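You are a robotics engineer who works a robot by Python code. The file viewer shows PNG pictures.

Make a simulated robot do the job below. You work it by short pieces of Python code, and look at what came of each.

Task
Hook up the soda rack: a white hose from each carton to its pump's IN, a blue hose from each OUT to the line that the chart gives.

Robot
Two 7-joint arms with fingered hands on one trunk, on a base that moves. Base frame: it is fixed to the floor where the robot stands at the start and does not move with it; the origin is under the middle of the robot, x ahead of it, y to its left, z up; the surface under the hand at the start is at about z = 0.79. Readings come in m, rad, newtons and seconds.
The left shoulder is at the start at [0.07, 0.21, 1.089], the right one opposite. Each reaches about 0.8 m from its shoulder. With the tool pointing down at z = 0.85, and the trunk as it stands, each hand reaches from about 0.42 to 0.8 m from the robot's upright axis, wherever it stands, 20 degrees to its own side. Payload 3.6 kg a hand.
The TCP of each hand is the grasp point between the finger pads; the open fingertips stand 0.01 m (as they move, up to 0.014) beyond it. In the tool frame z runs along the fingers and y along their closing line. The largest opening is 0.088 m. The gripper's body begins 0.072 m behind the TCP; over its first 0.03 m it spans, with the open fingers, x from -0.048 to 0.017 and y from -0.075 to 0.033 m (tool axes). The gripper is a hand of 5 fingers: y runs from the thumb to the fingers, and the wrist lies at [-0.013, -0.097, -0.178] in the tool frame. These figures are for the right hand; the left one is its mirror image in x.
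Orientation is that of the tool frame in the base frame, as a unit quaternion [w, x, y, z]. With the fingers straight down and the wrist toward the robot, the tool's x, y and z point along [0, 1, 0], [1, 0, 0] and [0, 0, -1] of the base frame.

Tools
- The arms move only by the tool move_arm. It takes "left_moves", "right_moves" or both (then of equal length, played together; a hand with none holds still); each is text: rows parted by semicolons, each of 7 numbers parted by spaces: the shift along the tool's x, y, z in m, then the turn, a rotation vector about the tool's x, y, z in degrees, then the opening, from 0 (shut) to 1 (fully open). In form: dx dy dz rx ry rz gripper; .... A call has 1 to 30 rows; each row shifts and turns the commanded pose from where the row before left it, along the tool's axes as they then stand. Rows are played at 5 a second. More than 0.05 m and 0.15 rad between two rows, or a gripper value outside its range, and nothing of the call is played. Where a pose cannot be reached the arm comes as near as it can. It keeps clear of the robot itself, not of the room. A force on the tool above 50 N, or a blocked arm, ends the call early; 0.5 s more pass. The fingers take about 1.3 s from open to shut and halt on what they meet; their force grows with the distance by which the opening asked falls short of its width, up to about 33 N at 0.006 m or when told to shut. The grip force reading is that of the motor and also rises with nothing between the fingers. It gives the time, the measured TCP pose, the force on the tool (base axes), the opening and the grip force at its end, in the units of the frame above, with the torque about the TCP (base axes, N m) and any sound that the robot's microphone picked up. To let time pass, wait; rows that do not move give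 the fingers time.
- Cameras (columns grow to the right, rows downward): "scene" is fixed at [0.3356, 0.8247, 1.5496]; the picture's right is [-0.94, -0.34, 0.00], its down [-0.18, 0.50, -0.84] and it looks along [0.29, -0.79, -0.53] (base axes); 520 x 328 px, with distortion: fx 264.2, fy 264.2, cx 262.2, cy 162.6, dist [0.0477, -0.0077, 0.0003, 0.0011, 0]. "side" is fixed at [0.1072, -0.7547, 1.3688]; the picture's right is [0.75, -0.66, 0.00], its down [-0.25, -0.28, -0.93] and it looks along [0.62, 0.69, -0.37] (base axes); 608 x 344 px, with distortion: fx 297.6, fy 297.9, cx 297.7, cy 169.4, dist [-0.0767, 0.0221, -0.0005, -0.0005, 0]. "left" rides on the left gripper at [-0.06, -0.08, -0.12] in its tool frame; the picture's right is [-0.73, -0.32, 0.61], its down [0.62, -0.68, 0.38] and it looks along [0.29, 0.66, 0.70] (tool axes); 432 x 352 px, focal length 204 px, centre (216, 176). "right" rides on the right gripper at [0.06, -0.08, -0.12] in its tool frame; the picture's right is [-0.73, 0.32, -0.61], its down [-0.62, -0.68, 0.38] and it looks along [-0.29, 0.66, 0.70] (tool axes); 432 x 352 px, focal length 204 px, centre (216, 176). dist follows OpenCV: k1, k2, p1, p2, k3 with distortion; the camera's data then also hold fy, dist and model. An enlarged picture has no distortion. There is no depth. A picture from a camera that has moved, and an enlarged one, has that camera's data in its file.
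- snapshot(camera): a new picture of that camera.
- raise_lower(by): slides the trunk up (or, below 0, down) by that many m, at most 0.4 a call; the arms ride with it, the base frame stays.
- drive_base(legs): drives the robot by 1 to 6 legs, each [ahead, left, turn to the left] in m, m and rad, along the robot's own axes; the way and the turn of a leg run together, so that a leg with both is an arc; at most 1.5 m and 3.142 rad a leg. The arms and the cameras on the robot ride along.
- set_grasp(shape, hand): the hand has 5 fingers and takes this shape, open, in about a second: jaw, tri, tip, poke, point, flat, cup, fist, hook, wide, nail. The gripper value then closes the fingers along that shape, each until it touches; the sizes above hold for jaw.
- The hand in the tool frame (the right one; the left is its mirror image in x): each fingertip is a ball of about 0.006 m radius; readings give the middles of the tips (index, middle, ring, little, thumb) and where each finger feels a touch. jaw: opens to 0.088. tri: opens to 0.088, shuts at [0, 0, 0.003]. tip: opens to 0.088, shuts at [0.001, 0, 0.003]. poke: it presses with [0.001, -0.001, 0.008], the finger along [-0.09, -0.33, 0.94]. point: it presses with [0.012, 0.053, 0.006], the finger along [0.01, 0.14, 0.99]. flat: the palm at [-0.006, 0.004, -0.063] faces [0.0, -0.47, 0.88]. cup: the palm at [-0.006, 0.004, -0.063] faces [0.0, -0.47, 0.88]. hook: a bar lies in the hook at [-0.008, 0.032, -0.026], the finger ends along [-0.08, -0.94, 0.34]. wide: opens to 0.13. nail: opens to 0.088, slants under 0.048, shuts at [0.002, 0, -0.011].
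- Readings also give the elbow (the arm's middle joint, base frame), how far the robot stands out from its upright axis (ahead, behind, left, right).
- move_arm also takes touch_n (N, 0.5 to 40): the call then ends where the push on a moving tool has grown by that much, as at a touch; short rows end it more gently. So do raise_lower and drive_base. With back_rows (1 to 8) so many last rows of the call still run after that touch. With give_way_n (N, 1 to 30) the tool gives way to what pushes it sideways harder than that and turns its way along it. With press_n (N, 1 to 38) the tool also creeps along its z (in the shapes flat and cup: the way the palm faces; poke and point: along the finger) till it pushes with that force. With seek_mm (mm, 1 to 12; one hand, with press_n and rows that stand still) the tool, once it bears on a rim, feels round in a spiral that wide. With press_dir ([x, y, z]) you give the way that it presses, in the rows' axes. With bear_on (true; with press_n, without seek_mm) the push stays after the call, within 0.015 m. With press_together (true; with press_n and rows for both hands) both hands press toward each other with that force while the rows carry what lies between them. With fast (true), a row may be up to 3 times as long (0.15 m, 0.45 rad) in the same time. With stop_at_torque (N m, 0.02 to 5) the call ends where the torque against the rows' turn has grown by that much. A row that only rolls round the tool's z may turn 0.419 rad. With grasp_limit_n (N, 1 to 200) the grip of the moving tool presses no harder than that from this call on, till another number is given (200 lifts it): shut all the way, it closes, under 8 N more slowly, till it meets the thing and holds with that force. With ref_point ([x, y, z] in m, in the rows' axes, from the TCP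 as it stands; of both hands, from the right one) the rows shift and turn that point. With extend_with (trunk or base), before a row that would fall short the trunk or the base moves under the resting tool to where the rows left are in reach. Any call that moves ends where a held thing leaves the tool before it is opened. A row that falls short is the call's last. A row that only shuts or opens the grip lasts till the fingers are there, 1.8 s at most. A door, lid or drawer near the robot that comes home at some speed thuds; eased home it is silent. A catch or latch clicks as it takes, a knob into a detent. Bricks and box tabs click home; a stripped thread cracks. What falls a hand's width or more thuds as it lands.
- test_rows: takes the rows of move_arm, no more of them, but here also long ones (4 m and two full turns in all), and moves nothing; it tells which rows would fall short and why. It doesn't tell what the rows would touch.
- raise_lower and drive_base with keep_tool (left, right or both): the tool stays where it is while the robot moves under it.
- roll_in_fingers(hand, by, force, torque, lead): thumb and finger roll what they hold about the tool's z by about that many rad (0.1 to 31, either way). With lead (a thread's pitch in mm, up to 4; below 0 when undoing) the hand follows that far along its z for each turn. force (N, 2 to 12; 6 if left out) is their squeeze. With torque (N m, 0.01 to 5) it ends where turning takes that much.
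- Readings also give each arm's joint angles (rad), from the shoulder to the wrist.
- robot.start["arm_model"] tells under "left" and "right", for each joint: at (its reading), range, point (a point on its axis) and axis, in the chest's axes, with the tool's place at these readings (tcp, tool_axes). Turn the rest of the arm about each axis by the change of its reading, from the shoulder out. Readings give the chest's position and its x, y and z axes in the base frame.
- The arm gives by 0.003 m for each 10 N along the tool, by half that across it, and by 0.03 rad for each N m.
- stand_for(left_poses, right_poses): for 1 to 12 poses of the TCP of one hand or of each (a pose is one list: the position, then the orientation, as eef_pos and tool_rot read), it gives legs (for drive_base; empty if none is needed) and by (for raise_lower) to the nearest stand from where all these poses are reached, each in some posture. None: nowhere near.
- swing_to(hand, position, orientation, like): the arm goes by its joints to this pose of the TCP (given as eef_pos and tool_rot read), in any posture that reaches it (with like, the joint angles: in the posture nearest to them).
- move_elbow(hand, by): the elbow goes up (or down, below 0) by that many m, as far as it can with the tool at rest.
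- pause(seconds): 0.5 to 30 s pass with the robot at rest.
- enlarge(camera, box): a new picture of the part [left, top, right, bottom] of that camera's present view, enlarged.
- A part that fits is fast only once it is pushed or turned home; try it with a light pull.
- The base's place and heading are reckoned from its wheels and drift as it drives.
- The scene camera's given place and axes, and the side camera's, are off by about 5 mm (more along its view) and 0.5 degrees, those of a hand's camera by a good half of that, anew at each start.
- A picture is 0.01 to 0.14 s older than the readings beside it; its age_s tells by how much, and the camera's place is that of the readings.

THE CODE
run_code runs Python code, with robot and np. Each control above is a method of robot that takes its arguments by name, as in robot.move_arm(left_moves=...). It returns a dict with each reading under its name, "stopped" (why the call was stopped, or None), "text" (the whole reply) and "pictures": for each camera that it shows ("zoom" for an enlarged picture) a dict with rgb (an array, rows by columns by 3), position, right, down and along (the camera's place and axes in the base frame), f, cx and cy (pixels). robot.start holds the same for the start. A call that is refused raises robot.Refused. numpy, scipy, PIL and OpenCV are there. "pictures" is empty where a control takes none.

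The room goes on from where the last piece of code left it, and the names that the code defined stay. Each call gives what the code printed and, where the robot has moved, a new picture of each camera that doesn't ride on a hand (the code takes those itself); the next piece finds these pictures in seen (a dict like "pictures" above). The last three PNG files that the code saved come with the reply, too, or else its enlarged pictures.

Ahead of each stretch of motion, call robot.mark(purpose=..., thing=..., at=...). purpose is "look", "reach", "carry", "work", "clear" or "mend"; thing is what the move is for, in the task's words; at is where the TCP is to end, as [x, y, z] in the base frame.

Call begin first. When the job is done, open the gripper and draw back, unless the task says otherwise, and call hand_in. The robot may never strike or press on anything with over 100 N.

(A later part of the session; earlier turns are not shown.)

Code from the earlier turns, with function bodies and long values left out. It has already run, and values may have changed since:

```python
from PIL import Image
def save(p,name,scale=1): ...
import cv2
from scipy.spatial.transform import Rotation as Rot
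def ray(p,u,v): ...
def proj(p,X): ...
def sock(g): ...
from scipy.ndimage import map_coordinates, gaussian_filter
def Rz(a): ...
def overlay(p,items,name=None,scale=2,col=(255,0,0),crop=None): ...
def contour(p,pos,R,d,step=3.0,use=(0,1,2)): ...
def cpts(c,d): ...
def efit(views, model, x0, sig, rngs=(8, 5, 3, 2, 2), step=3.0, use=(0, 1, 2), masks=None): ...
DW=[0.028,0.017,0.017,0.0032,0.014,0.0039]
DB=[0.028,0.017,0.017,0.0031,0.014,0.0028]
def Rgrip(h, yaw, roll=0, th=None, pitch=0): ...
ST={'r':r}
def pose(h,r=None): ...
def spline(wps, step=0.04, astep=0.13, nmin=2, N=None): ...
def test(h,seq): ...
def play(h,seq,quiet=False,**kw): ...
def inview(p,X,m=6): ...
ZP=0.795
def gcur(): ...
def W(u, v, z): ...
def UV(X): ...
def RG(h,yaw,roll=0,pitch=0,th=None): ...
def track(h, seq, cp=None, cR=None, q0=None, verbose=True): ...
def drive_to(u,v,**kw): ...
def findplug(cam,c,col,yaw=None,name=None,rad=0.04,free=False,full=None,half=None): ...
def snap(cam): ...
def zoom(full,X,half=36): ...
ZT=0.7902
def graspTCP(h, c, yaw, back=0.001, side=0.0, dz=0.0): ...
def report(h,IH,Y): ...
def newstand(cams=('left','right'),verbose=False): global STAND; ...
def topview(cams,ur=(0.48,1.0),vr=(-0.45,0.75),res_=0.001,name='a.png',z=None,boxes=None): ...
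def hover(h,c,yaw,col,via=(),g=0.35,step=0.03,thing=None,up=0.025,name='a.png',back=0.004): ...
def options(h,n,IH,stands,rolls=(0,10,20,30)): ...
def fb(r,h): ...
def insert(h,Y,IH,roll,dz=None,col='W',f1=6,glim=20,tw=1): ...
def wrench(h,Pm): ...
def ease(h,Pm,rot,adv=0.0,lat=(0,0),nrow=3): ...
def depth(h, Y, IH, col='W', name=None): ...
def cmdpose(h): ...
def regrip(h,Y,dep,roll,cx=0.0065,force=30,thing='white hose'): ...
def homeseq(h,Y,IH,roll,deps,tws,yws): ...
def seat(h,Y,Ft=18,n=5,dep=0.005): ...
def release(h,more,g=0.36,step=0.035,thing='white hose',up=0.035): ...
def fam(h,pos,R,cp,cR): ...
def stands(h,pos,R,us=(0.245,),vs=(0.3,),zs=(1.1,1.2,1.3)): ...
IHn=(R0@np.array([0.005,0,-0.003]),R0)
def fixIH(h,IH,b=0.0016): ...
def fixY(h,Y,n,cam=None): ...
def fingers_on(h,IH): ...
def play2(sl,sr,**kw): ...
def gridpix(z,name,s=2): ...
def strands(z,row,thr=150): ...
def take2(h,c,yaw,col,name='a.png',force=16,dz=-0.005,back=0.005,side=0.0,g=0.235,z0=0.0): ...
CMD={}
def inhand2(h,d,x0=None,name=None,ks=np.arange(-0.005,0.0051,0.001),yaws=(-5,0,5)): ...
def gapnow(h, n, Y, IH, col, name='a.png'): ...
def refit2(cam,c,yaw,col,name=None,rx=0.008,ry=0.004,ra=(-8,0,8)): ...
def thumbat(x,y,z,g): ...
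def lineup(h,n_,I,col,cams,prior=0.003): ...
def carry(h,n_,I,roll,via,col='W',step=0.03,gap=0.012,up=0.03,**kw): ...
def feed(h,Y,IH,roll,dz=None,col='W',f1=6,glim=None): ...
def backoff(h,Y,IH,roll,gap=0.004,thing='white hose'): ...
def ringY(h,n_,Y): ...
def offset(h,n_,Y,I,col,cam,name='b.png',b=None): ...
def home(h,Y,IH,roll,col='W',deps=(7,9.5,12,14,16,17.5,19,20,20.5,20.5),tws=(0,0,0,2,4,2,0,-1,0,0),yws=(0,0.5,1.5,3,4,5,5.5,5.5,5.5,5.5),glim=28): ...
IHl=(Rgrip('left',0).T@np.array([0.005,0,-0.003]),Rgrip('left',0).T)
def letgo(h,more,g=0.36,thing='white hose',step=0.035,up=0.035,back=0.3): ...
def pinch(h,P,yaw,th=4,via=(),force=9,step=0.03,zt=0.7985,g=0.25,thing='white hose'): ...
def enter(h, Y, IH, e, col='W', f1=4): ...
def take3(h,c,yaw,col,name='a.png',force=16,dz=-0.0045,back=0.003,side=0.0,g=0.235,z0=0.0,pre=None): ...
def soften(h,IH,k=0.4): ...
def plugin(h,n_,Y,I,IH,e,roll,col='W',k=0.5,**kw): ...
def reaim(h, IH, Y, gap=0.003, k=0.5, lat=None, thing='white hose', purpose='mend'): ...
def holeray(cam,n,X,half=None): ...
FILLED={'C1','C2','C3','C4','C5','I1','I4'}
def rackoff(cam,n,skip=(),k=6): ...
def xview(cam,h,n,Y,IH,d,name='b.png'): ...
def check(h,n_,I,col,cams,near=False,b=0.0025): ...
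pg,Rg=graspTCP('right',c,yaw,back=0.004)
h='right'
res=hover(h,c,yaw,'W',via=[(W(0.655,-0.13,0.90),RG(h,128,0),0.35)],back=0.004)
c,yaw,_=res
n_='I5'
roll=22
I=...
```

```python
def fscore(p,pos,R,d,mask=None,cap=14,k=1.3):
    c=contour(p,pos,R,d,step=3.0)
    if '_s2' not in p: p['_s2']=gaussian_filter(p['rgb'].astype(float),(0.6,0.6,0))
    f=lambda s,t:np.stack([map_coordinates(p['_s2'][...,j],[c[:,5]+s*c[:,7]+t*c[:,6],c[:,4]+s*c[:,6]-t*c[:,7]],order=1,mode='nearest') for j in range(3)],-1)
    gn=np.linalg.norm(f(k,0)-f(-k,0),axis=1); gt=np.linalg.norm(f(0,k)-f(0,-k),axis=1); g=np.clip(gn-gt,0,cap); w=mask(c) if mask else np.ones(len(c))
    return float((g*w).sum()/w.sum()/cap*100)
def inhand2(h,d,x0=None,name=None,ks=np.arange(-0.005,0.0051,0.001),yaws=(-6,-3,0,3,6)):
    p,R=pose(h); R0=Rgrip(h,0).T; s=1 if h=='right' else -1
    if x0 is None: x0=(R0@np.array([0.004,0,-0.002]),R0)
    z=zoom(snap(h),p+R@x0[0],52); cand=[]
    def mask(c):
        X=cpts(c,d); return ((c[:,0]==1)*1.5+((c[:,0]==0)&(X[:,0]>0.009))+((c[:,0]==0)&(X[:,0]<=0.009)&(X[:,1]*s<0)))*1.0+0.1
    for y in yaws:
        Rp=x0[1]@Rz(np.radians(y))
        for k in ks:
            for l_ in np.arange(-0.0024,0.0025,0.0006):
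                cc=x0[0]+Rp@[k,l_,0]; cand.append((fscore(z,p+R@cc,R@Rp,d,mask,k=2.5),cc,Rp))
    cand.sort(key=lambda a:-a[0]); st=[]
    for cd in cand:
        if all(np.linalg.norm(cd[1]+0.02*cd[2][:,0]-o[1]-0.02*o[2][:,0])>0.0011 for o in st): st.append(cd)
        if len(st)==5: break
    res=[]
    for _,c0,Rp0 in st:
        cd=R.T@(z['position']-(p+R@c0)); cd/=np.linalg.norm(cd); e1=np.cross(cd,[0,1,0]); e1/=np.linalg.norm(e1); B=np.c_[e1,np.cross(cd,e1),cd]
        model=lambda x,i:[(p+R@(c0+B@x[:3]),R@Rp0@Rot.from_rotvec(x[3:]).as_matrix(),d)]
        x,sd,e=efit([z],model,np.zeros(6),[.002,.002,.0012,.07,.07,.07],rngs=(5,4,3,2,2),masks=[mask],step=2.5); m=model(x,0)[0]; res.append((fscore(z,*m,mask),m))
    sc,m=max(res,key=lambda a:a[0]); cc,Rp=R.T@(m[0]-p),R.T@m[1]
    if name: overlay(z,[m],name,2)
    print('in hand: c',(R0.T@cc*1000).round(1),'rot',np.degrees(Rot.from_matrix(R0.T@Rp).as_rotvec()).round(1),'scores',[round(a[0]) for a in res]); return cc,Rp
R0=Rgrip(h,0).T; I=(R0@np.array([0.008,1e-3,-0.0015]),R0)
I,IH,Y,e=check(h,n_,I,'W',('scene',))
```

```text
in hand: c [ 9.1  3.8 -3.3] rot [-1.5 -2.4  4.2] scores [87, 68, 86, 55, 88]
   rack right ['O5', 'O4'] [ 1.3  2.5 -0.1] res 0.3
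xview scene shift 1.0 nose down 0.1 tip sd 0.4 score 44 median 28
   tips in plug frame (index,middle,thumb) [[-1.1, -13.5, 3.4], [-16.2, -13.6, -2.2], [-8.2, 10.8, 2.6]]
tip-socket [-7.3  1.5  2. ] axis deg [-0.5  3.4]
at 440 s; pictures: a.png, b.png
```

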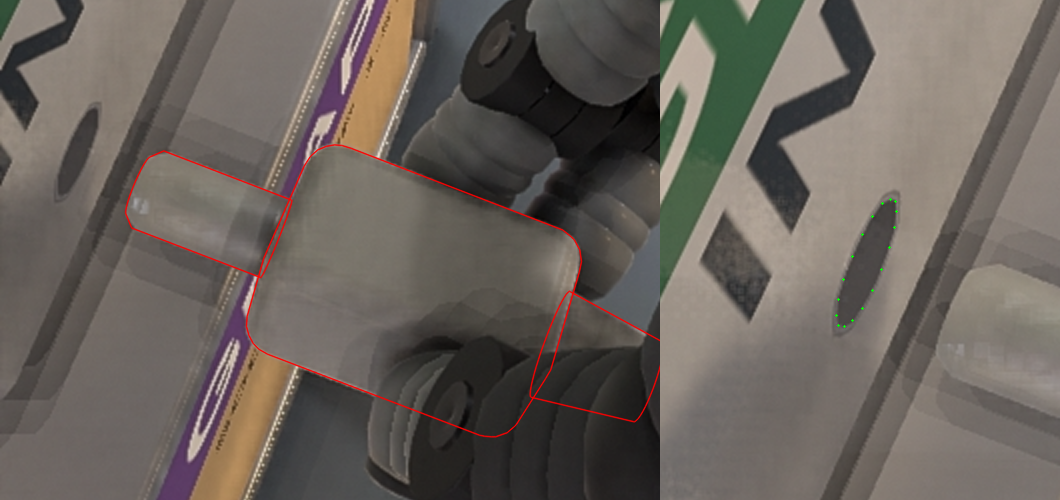

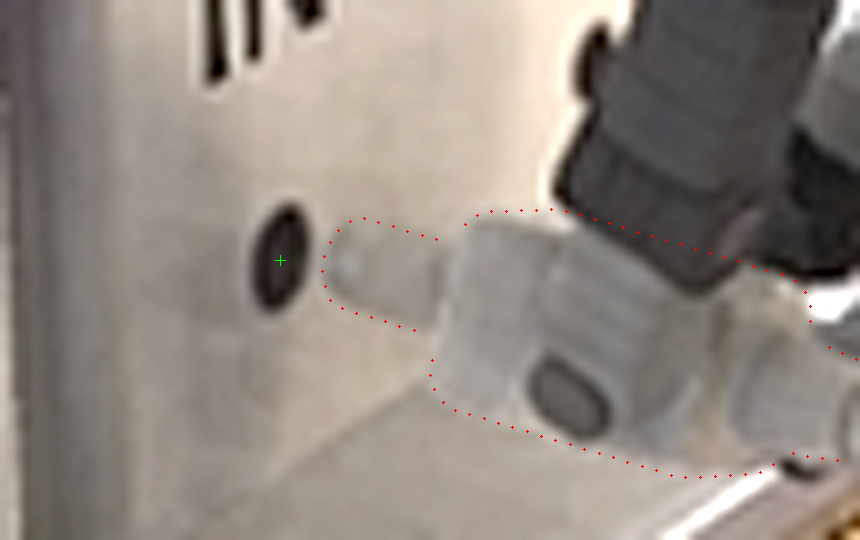

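```python
def plugin(h,n_,Y,I,IH,e,col='W',k=0.5,cams=(),**kw):
    d=DW if col=='W' else DB; ok=enter(h,Y,IH,e,col)
    I2=inhand2(h,d,x0=I,name='a.png',ks=np.arange(-0.003,0.0021,0.001)); o=rackoff(h,n_,skip=(n_,),k=3); Y2=Y if o is None else sock(gcur())[n_]+o
    e2=report(h,fixIH(h,I2,np.linalg.norm(IH[0]-I[0])),Y2)
    if not ok or e2[0]<2: print('NOT IN'); save(zoom(snap(h),Y,40),'b.png',2); return False
    IHs=soften(h,IH,k); Rp=Rz(-gcur()[2])@pose(h)[1]@IHs[1]; ro=np.degrees(np.arctan2(Rp[2,1],Rp[2,2]))*(1 if h=='right' else -1)
    ok=home(h,Y,IHs,ro,col,**kw); gapnow(h,n_,Y,IHs,col); print('snap' if ok else 'NO SNAP')
    if ok: FILLED.add(n_)
    return ok
ok=plugin(h,n_,Y,I,IH,e,k=0.6)
```

```text
tip-socket [ 6.  -1.3  1. ] axis deg [-0.4  3.4]
   F [-1.8  0.1 -0.5] T [ 0.01 -0.01 -0.01] gf 16.0 heard None stopped in row 6 (right hand): the force on the to
in hand: c [ 5.5  3.1 -3.7] rot [ 0.7 -8.8  9.3] scores [64, 55, 44, 55, 39]
   rack right ['O5', 'O4', 'L5'] [-0.8  1.4  0.6] res 0.5
tip-socket [3.9 0.7 3.6] axis deg [ 2.1 11.3]
NOT IN
at 442 s; pictures: scene, side, a.png, b.png
```

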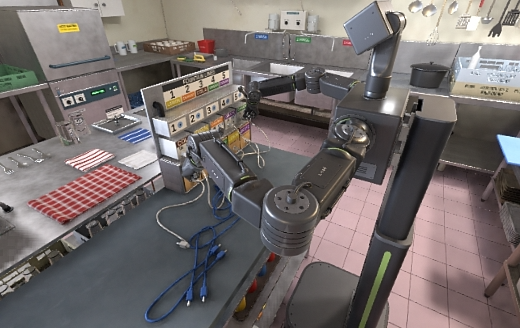

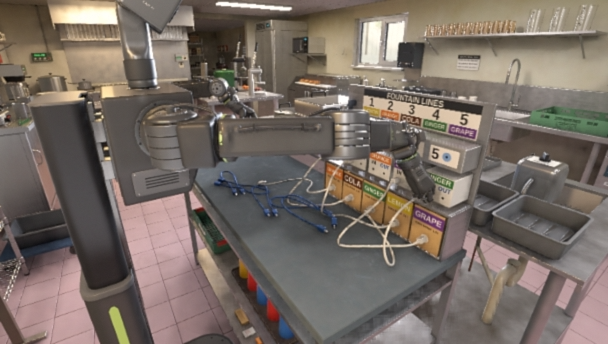

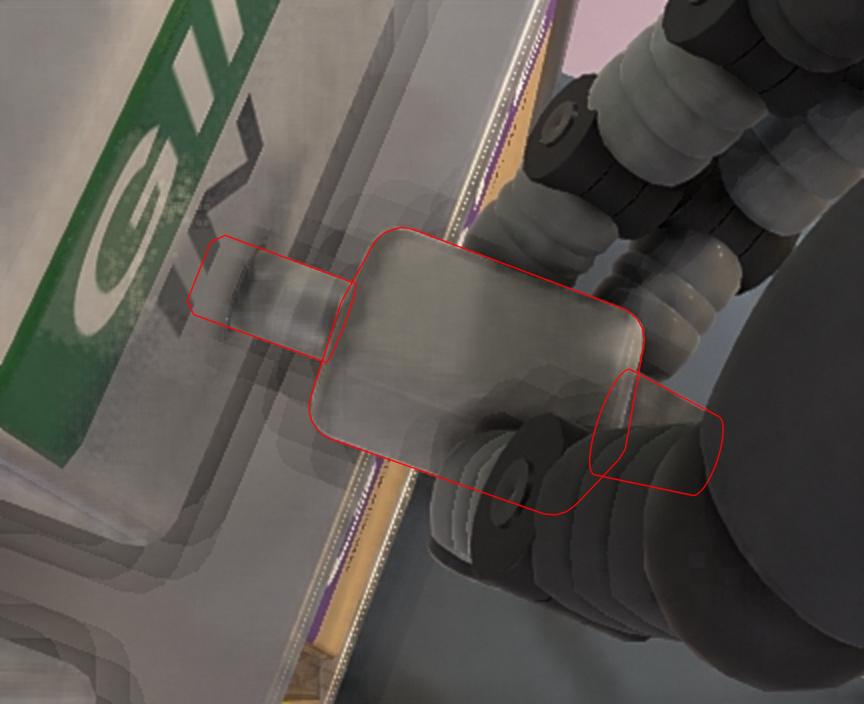

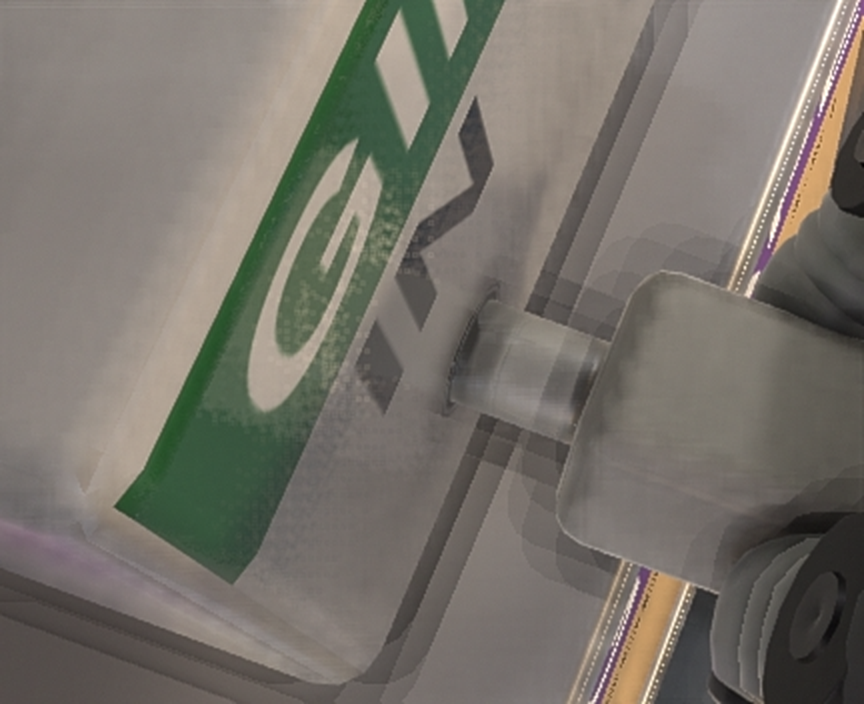

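```python
def gohome(h,n_,Y,IH,col='W',k=0.5,fresh=True,**kw):
    IHs=soften(h,IH,k); Rp=Rz(-gcur()[2])@pose(h)[1]@IHs[1]; ro=np.degrees(np.arctan2(Rp[2,1],Rp[2,2]))*(1 if h=='right' else -1)
    if fresh: CMD[h+'P']=cmdpose(h)
    ok=home(h,Y,IHs,ro,col,**kw); gapnow(h,n_,Y,IHs,col); print('snap' if ok else 'NO SNAP')
    if ok: FILLED.add(n_)
    return ok
I2=(I[0]-I[1][:,0]*0.003,I[1]); I2,IH2,Y,e=check(h,n_,I2,'W',('scene',),near=True)
```

```text
in hand: c [ 5.5  3.  -3.8] rot [ 1.  -9.   9.4] scores [64, 54, 60, 55, 57]
   rack right ['O5', 'O4', 'L5'] [-0.8  1.4  0.6] res 0.5
xview scene shift 0.6 nose down 5.4 tip sd 1.2 score 38 median 27
   tips in plug frame (index,middle,thumb) [[0.0, -12.7, 3.8], [-13.1, -13.2, 0.5], [-4.7, 10.6, 1.5]]
tip-socket [4.3 0.3 1.5] axis deg [1.2 6.2]
at 442 s; pictures: a.png, b.png
```

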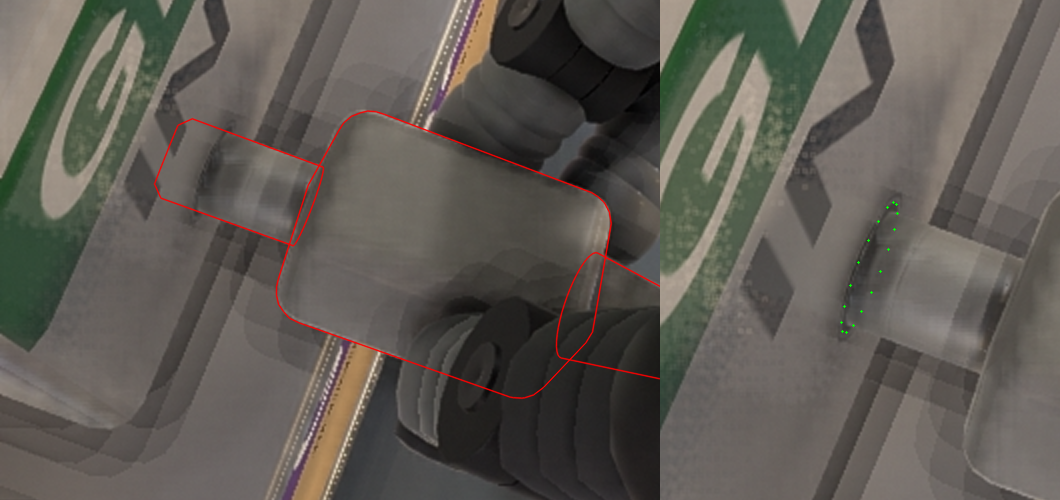

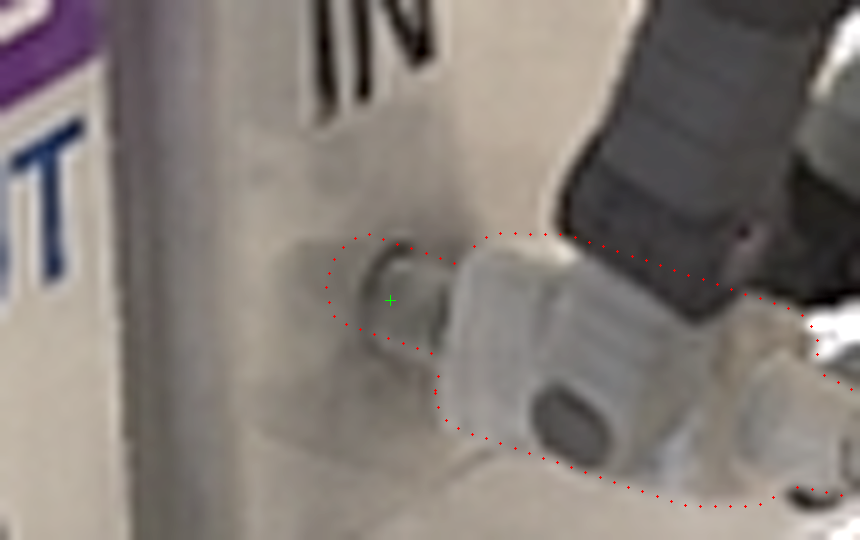

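```python
ok=gohome(h,n_,Y,(IH2[0],IH[1]),k=0.6)
```

```text
camera over by -6.2 tilt 0.0
   F [-12.1  -0.1   0.1] T [ 0.01  0.   -0.02] gf 27.9 heard snap  t 444.5
   M [ 0.01  -0.035 -0.083] cam u 0.979
   gap -1.3 side 1.0 yaw 0.6
snap
at 445 s; pictures: scene, side, a.png
```

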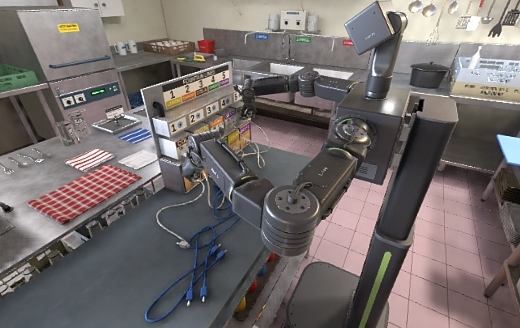

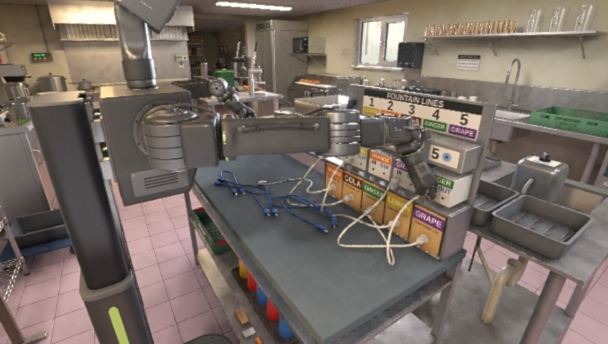

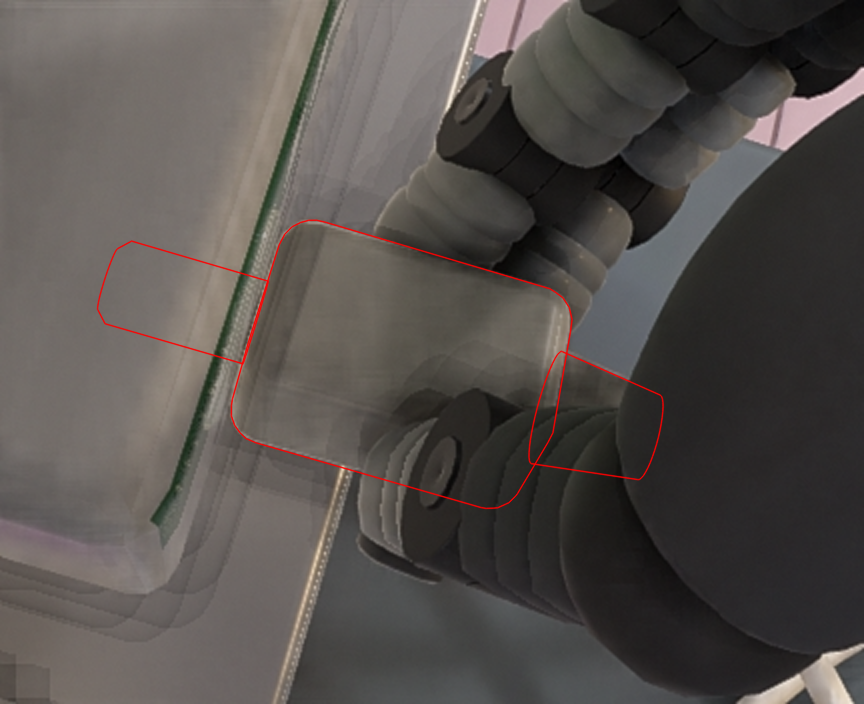

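```python
p,R=pose(h); zh=zoom(snap(h),p+R@[0,0.02,-0.02],110); zs=zoom(snap('side'),p+R@[0,0.02,-0.02],46); zc=zoom(snap('scene'),p+R@[0,0.02,-0.02],40)
def axes_on(z,name,s=2):
    im=cv2.resize(z['rgb'].astype(np.uint8),None,fx=s,fy=s,interpolation=cv2.INTER_CUBIC); im=np.clip((im/255.)**0.7*255*1.1,0,255).astype(np.uint8)
    for x,col in((0.007,(255,0,0)),):
        for y in np.arange(-0.04,0.061,0.01):
            for zz_ in np.arange(-0.07,0.011,0.01):
                q=proj(z,p+R@[x,y,zz_])*s; cv2.circle(im,tuple(np.round(q).astype(int).tolist()),2,(0,255,0) if (abs(y)<1e-6 or abs(zz_)<1e-6) else col,-1)
    Image.fromarray(im).save(name)
axes_on(zh,'a.png'); axes_on(zs,'b.png'); axes_on(zc,'c.png')
for z in(zh,zs,zc): d=p-z['position']; print((R.T@d/np.linalg.norm(d)).round(2))
print(ST['r']['right_fingertips'])
```

```text
[-0.38  0.55  0.75]
[ 0.42 -0.42  0.8 ]
[0.52 0.77 0.36]
[[0.0049, 0.0105, 0.0033], [-0.0057, 0.0112, 0.0022], [-0.0207, -0.0039, -0.0544], [-0.0309, -0.0042, -0.06], [-0.0032, -0.0121, 0.0024]]
at 445 s; pictures: a.png, b.png, c.png
```

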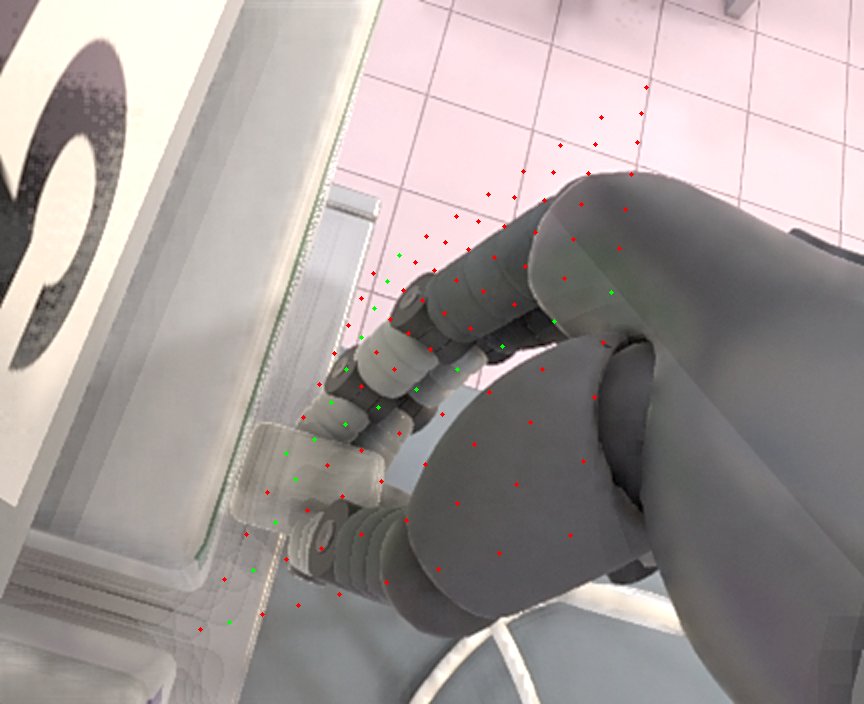

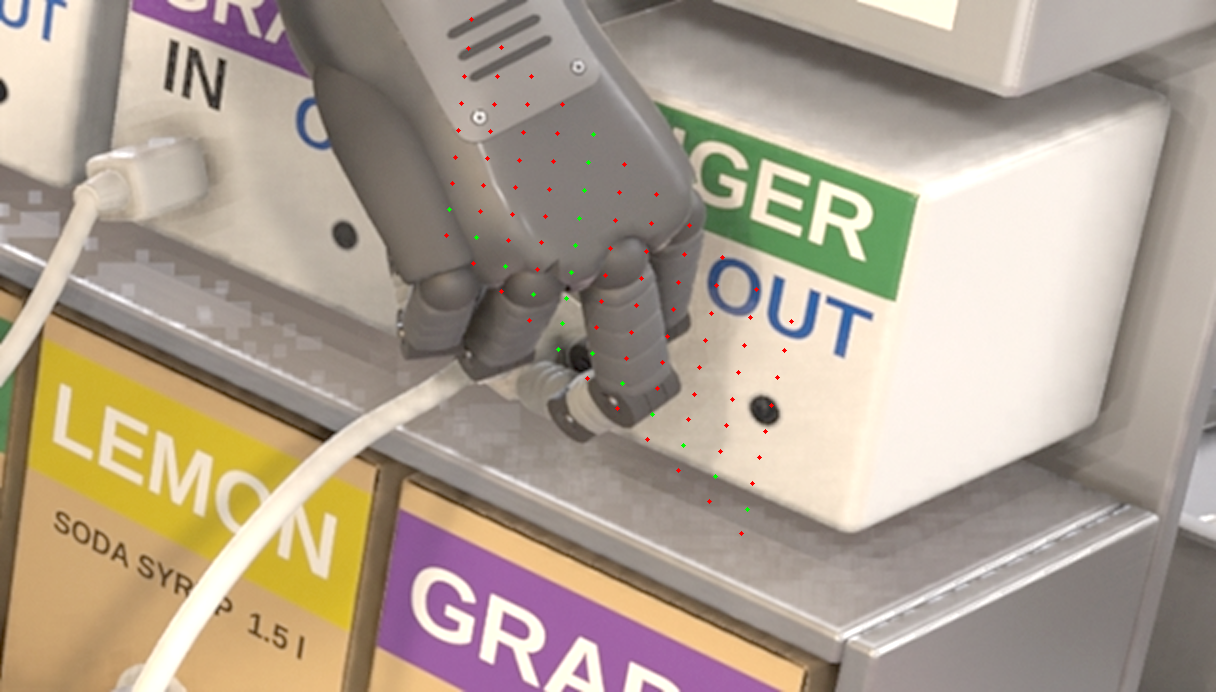

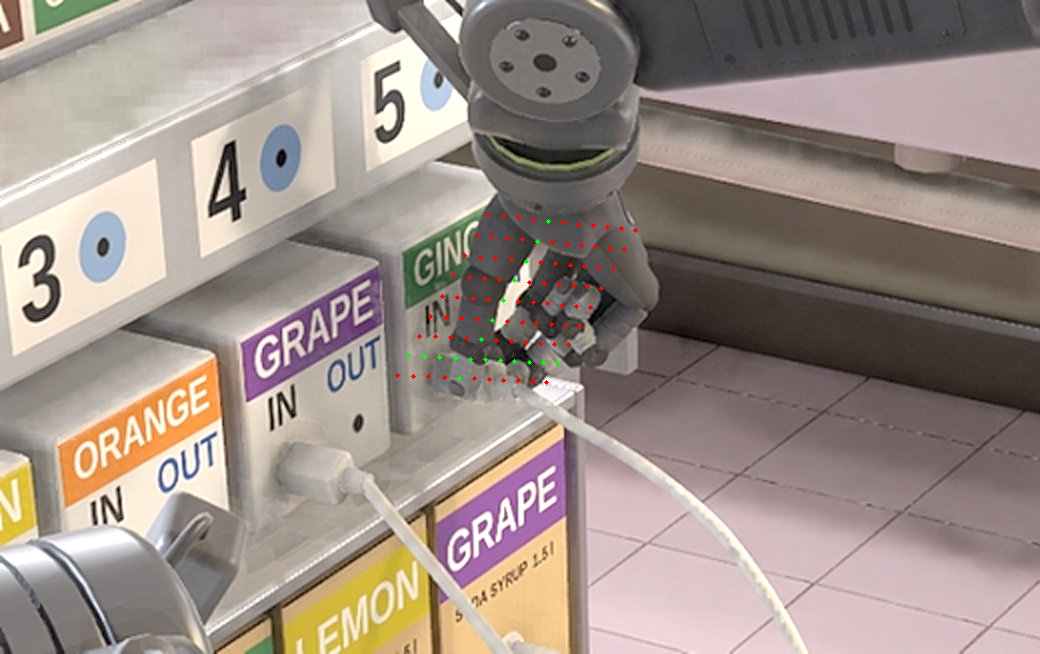

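```python
def tri2(obs):
    A=np.zeros((3,3)); b=np.zeros(3)
    for z,(u,v) in obs:
        o,d=ray(z,u,v); P=np.eye(3)-np.outer(d,d); A+=P; b+=P@o
    X=np.linalg.solve(A,b); return X,[round(float(np.linalg.norm(np.cross(X-ray(z,*q)[0],ray(z,*q)[1])))*1000,1) for z,q in obs]
for nm,a,b in(('mDIP',(410,408),(580,418)),('mPIP',(476,346),(637,393)),('iPIP',(430,318),(664,322))):
    X,e=tri2([(zh,np.array(a)/2),(zs,np.array(b)/2)]); print(nm,(R.T@(X-p)*1000).round(1),e)
X,e=tri2([(zh,np.array((345,540))/2),(zc,np.array((478,348))/2)]); print('tIP',(R.T@(X-p)*1000).round(1),e)
```

```text
mDIP [-8.9 22.9 -2. ] [1.7, 1.7]
mPIP [ -6.2  32.5 -21. ] [3.4, 3.4]
iPIP [  8.8  23.2 -25.6] [2.7, 2.7]
tIP [ -3.7 -18.2 -11.7] [3.0, 3.0]
at 445 s; pictures: none, as the robot has not moved
```

```python
r=letgo(h,[(W(0.84,-0.29,1.07),RG(h,45,18),0.35),(W(0.70,-0.30,1.08),RG(h,80,8),0.35)])
topview(['left','side'],ur=(0.5,1.02),vr=(-0.1,0.72),res_=0.0008,name='a.png'); save(zoom(snap('side'),W(0.85,0.0,0.9),110),'b.png',2)
```

```text
margins [22, 24, 26, 25, 26, 30, 33, 31, 29, 25, 25, 25, 24, 29, 38, 45] max step 0.46 end [ 0.42  1.59 -0.37  2.06  1.6  -0.95  0.85]
r t449.6 at [ 0.6983 -0.299   1.0778] F [-1.1 -0.7  0.4] w 0.0321 gf 0.1 q [ 1.94  1.6  -1.86  2.08  1.58 -0.97  0.86] chest z 1.222 
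   off aim [-1.5  1.3 -2.2] [ 0.33 -0.24  0.24]
at 450 s; pictures: scene, side, a.png, b.png
```

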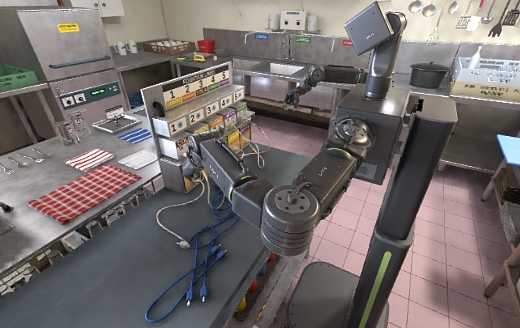

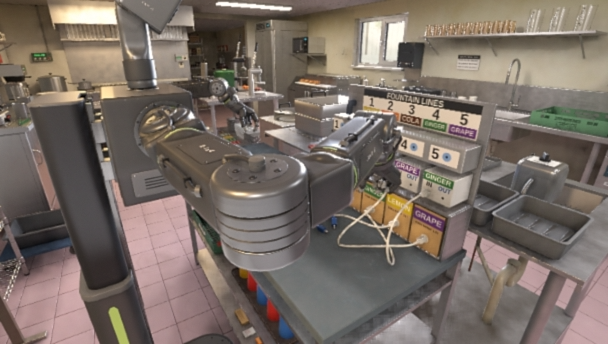

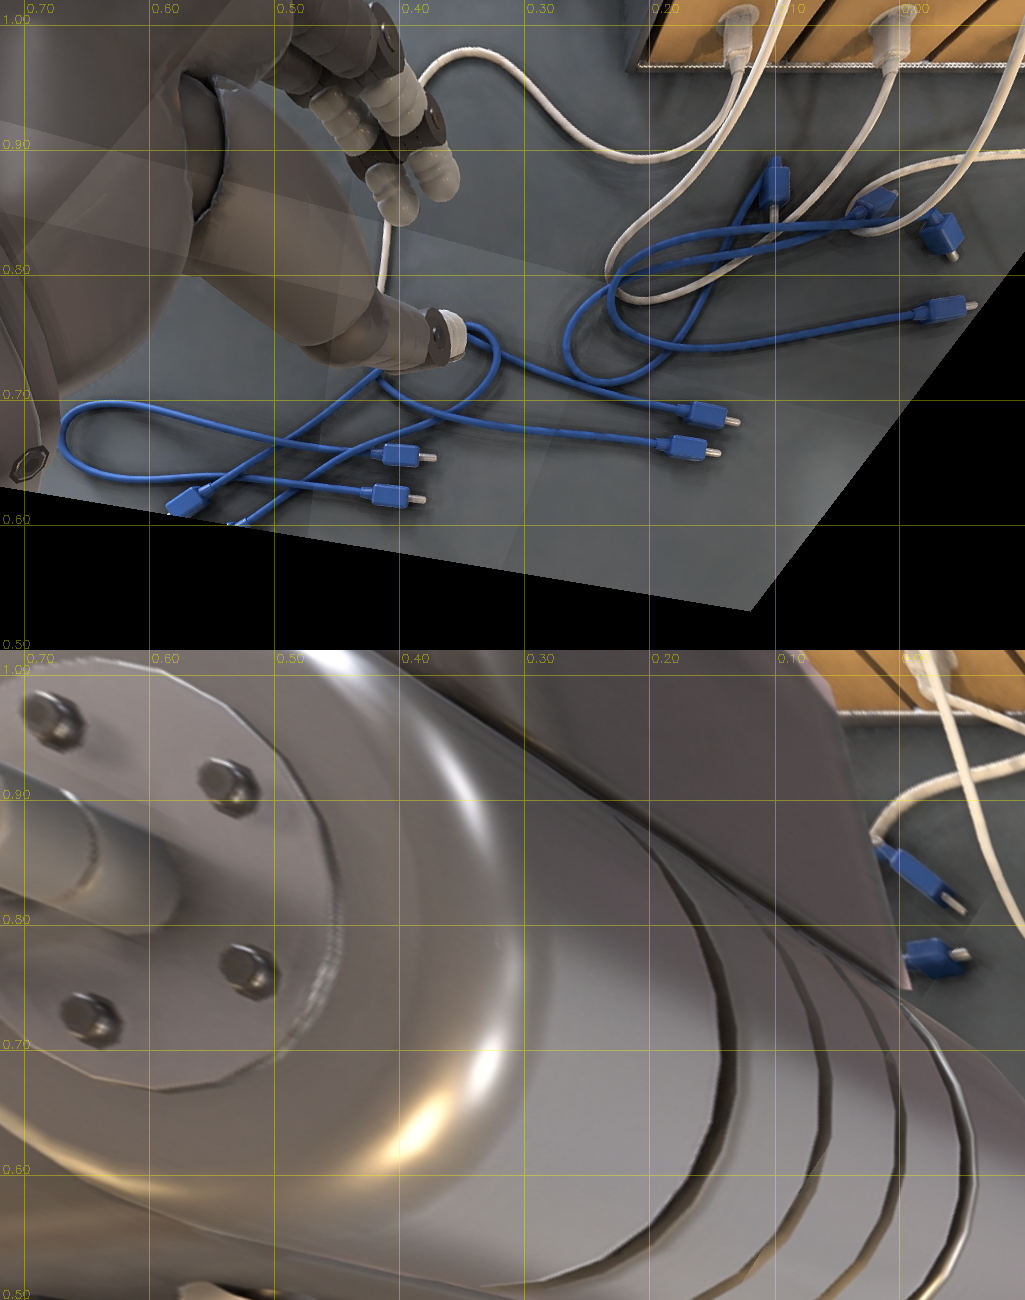

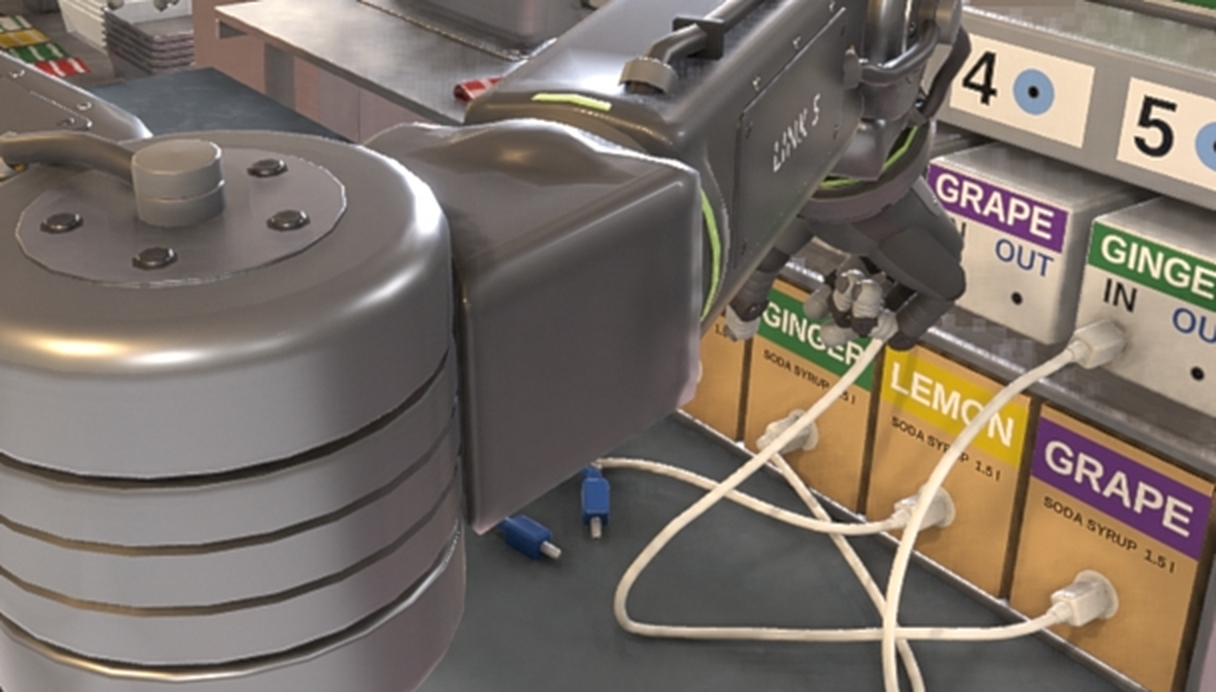

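```python
h='left'
for P,yw,th_ in((W(0.83,0.412,0.80),-178,6),(W(0.83,0.412,0.80),-165,6),(W(0.88,0.54,0.82),-130,6),(W(0.81,0.465,0.80),-125,27)):
    print(UV(P),yw); stands(h,P,RG(h,yw,th=np.radians(th_)),vs=(0.03,0.1,0.15,0.2,0.25,0.3),zs=(1.15,1.22))
options(h,'I3',IHl,[(0.245,v_,1.22) for v_ in(-0.2,-0.25,-0.3,-0.35)],rolls=(10,20,30))
```

```text
[0.83  0.412 0.8  ] -178
u 0.245 z 1.15 {0.03: -9, 0.1: -9, 0.15: 0.14, 0.2: 0.24, 0.25: 0.3, 0.3: 0.32}
u 0.245 z 1.22 {0.03: -9, 0.1: -9, 0.15: -9, 0.2: -9, 0.25: 0.06, 0.3: 0.1}
[0.83  0.412 0.8  ] -165
u 0.245 z 1.15 {0.03: -9, 0.1: 0.21, 0.15: 0.32, 0.2: 0.39, 0.25: 0.43, 0.3: 0.44}
u 0.245 z 1.22 {0.03: -9, 0.1: -9, 0.15: 0.1, 0.2: 0.22, 0.25: 0.27, 0.3: 0.29}
[0.88 0.54 0.82] -130
u 0.245 z 1.15 {0.03: -9, 0.1: -9, 0.15: 0.08, 0.2: 0.28, 0.25: 0.39, 0.3: 0.45}
u 0.245 z 1.22 {0.03: -9, 0.1: -9, 0.15: -9, 0.2: 0.04, 0.25: 0.23, 0.3: 0.32}
[0.81  0.465 0.8  ] -125
u 0.245 z 1.15 {0.03: -9, 0.1: 0.23, 0.15: 0.38, 0.2: 0.48, 0.25: 0.54, 0.3: 0.58}
u 0.245 z 1.22 {0.03: -9, 0.1: -9, 0.15: 0.18, 0.2: 0.32, 0.25: 0.4, 0.3: 0.45}
(0.245, -0.2, 1.22) {10: [0.19, 0.18], 20: [0.22, 0.3], 30: [0.26, 0.33]}
(0.245, -0.25, 1.22) {10: [0.23, 0.25], 20: [0.28, 0.33], 30: [0.33, 0.35]}
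(0.245, -0.3, 1.22) {10: [0.24, 0.27], 20: [0.31, 0.35], 30: [0.39, 0.34]}
(0.245, -0.35, 1.22) {10: [0.26, 0.32], 20: [0.35, 0.33], 30: [0.41, 0.31]}
at 450 s; pictures: none, as the robot has not moved
```

```python
robot.mark(purpose='reach',thing='white hose',at=W(0.825,0.412,0.80).round(3).tolist())
drive_to(0.25,0.25)
topview(['left','scene'],ur=(0.7,1.0),vr=(0.3,0.6),res_=0.0005,name='a.png',z=ZT+0.003)
```

```text
drove [0.006 0.221] 0 now [0.251 0.25  1.223] hd 0.0051 [0.2824, 0.2148, -0.159] t 452.1
at 452 s; pictures: scene, side, a.png
```

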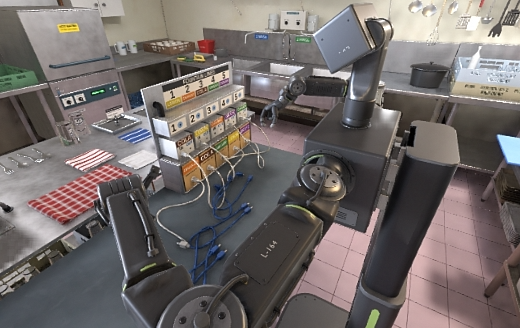

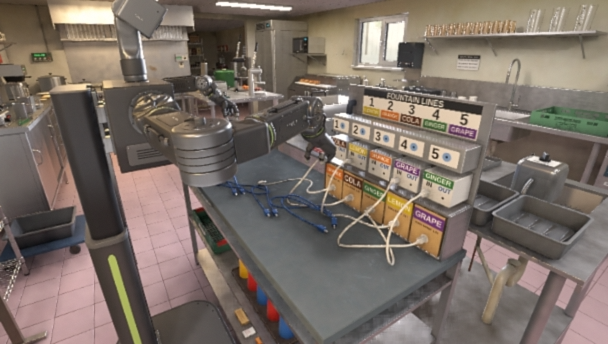

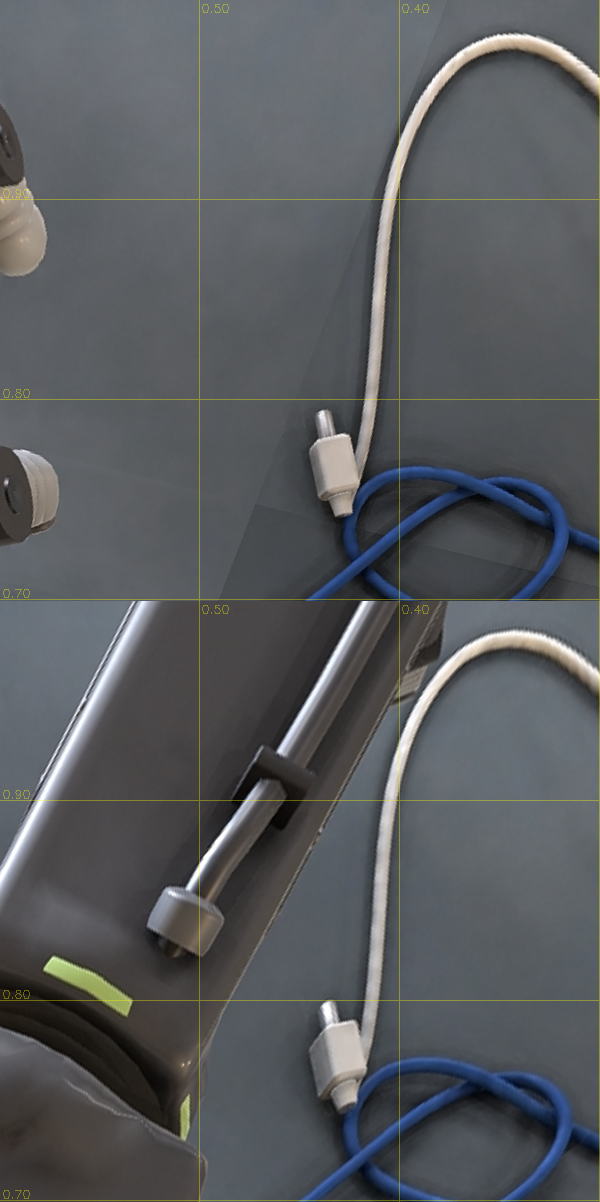

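```python
r=pinch(h,W(0.826,0.4115,0),-168,th=6,via=[(W(0.76,0.48,0.95),RG(h,-130,3,th=np.radians(14)),0.28)])
if r and r['left_gripper_width']>0.002 and r['left_grip_force']>5:
    p,R=pose(h); t6=np.radians(6)
    seq=[(CMD[h],R,0)]+spline([(p+[0,0,0.003],R,0),(W(0.835,0.425,0.88),RG(h,-165,th=t6),0),(W(0.835,0.46,0.925),RG(h,-150,th=t6),0),(W(0.85,0.51,0.87),RG(h,-135,th=t6),0),(W(0.868,0.545,0.818),RG(h,-128,th=t6),0)],step=0.022); track(h,seq); t=test(h,seq); print(t[:200])
    if t.startswith('every'):
        robot.mark(purpose='carry',thing='white hose',at=seq[-1][0].round(3).tolist()); r=play(h,seq)
topview(['left','scene'],ur=(0.7,1.0),vr=(0.3,0.65),res_=0.0005,name='a.png',z=ZT+0.006)
```

```text
margins [44, 35, 30, 31, 31, 32, 34, 36, 37, 35, 33, 30, 27, 28, 29, 27, 26, 26, 26, 26, 26] max step 1.56 end [ 0.99  0.43 -1.19  0.74  1.85 -1.11 -1.34]
l t457.1 at [0.8275 0.41   0.7991] F [-0.2 -1.8  3.2] w 0.0103 gf 9.0 q [ 1.12  0.47 -1.58  0.78  2.2  -0.99 -1.39] chest z 1.22 
    {'left_touch': [None, [11, 8, 8], None, None, None]}
   off aim [ 1.3 -1.7  0.6] [-0.02 -0.1  -0.06]
[[-0.0066, 0.0079, 0.0021], [0.0073, 0.0098, 0.0021], [0.0215, -0.0048, -0.0536], [0.0305, -0.005, -0.0591], [-0.0011, -0.0054, 0.0012]]
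margins [27, 29, 33, 37, 39, 40, 43, 49, 55, 56, 54, 50, 46, 41, 36, 33] max step 0.14 end [ 1.18  0.71 -1.67  0.86  2.21 -0.67 -0.89]
every row is in reach
left fingertips at the last pose, as now bent (base frame): [[0.939, 0.399, 0.817], [0.951, 0.408, 0.815], [0.955, 0.431, 0.869], [0.962, 0.438, 0.873], [0.935, 0.412, 0.817]]
l t459.2 at [0.8381 0.4344 0.9028] F [-0.9 -1.5  0.7] w 0.0001 gf 4.8 q [ 1.34  0.67 -1.65  1.11  2.14 -0.96 -1.03] chest z 1.223 STOP stopped in row 9 (left hand): the held thing left the tool; the commanded pose is now the measured one
   off aim [ -46.8 -104.6   84.8] [  0.23   0.33 -32.37]
at 459 s; pictures: scene, side, a.png
```

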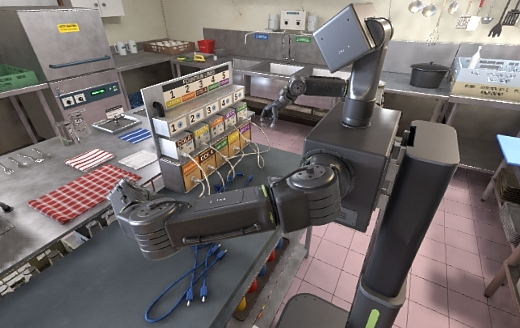

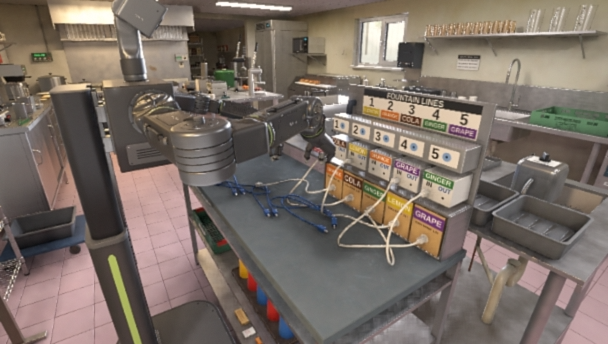

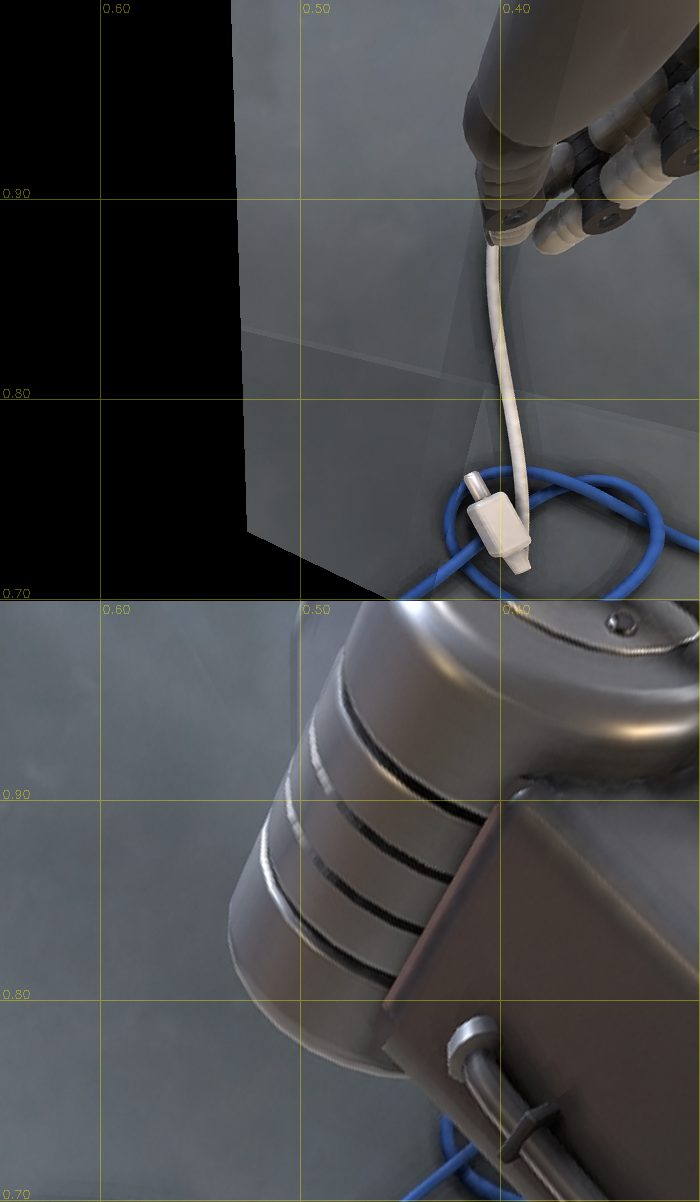

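```python
q,Q=pose(h); fl=snap('left'); fr=snap('right')
P0=W(0.79,0.396,0.797); zl=zoom(fl,P0,60); gridpix(zl,'a.png')
zs=zoom(snap('side'),P0,46); gridpix(zs,'b.png')
for zz_ in(0.793,0.797,0.801): print(zz_,proj(zl,W(0.79,0.396,zz_)).round(),proj(zs,W(0.79,0.396,zz_)).round(),inview(fr,P0))
if inview(fr,P0): zr=zoom(fr,P0,36); gridpix(zr,'c.png')
```

```text
0.793 [222. 185.] [308. 184.] False
0.797 [219. 180.] [307. 179.] False
0.801 [216. 176.] [307. 174.] False
at 459 s; pictures: a.png, b.png
```

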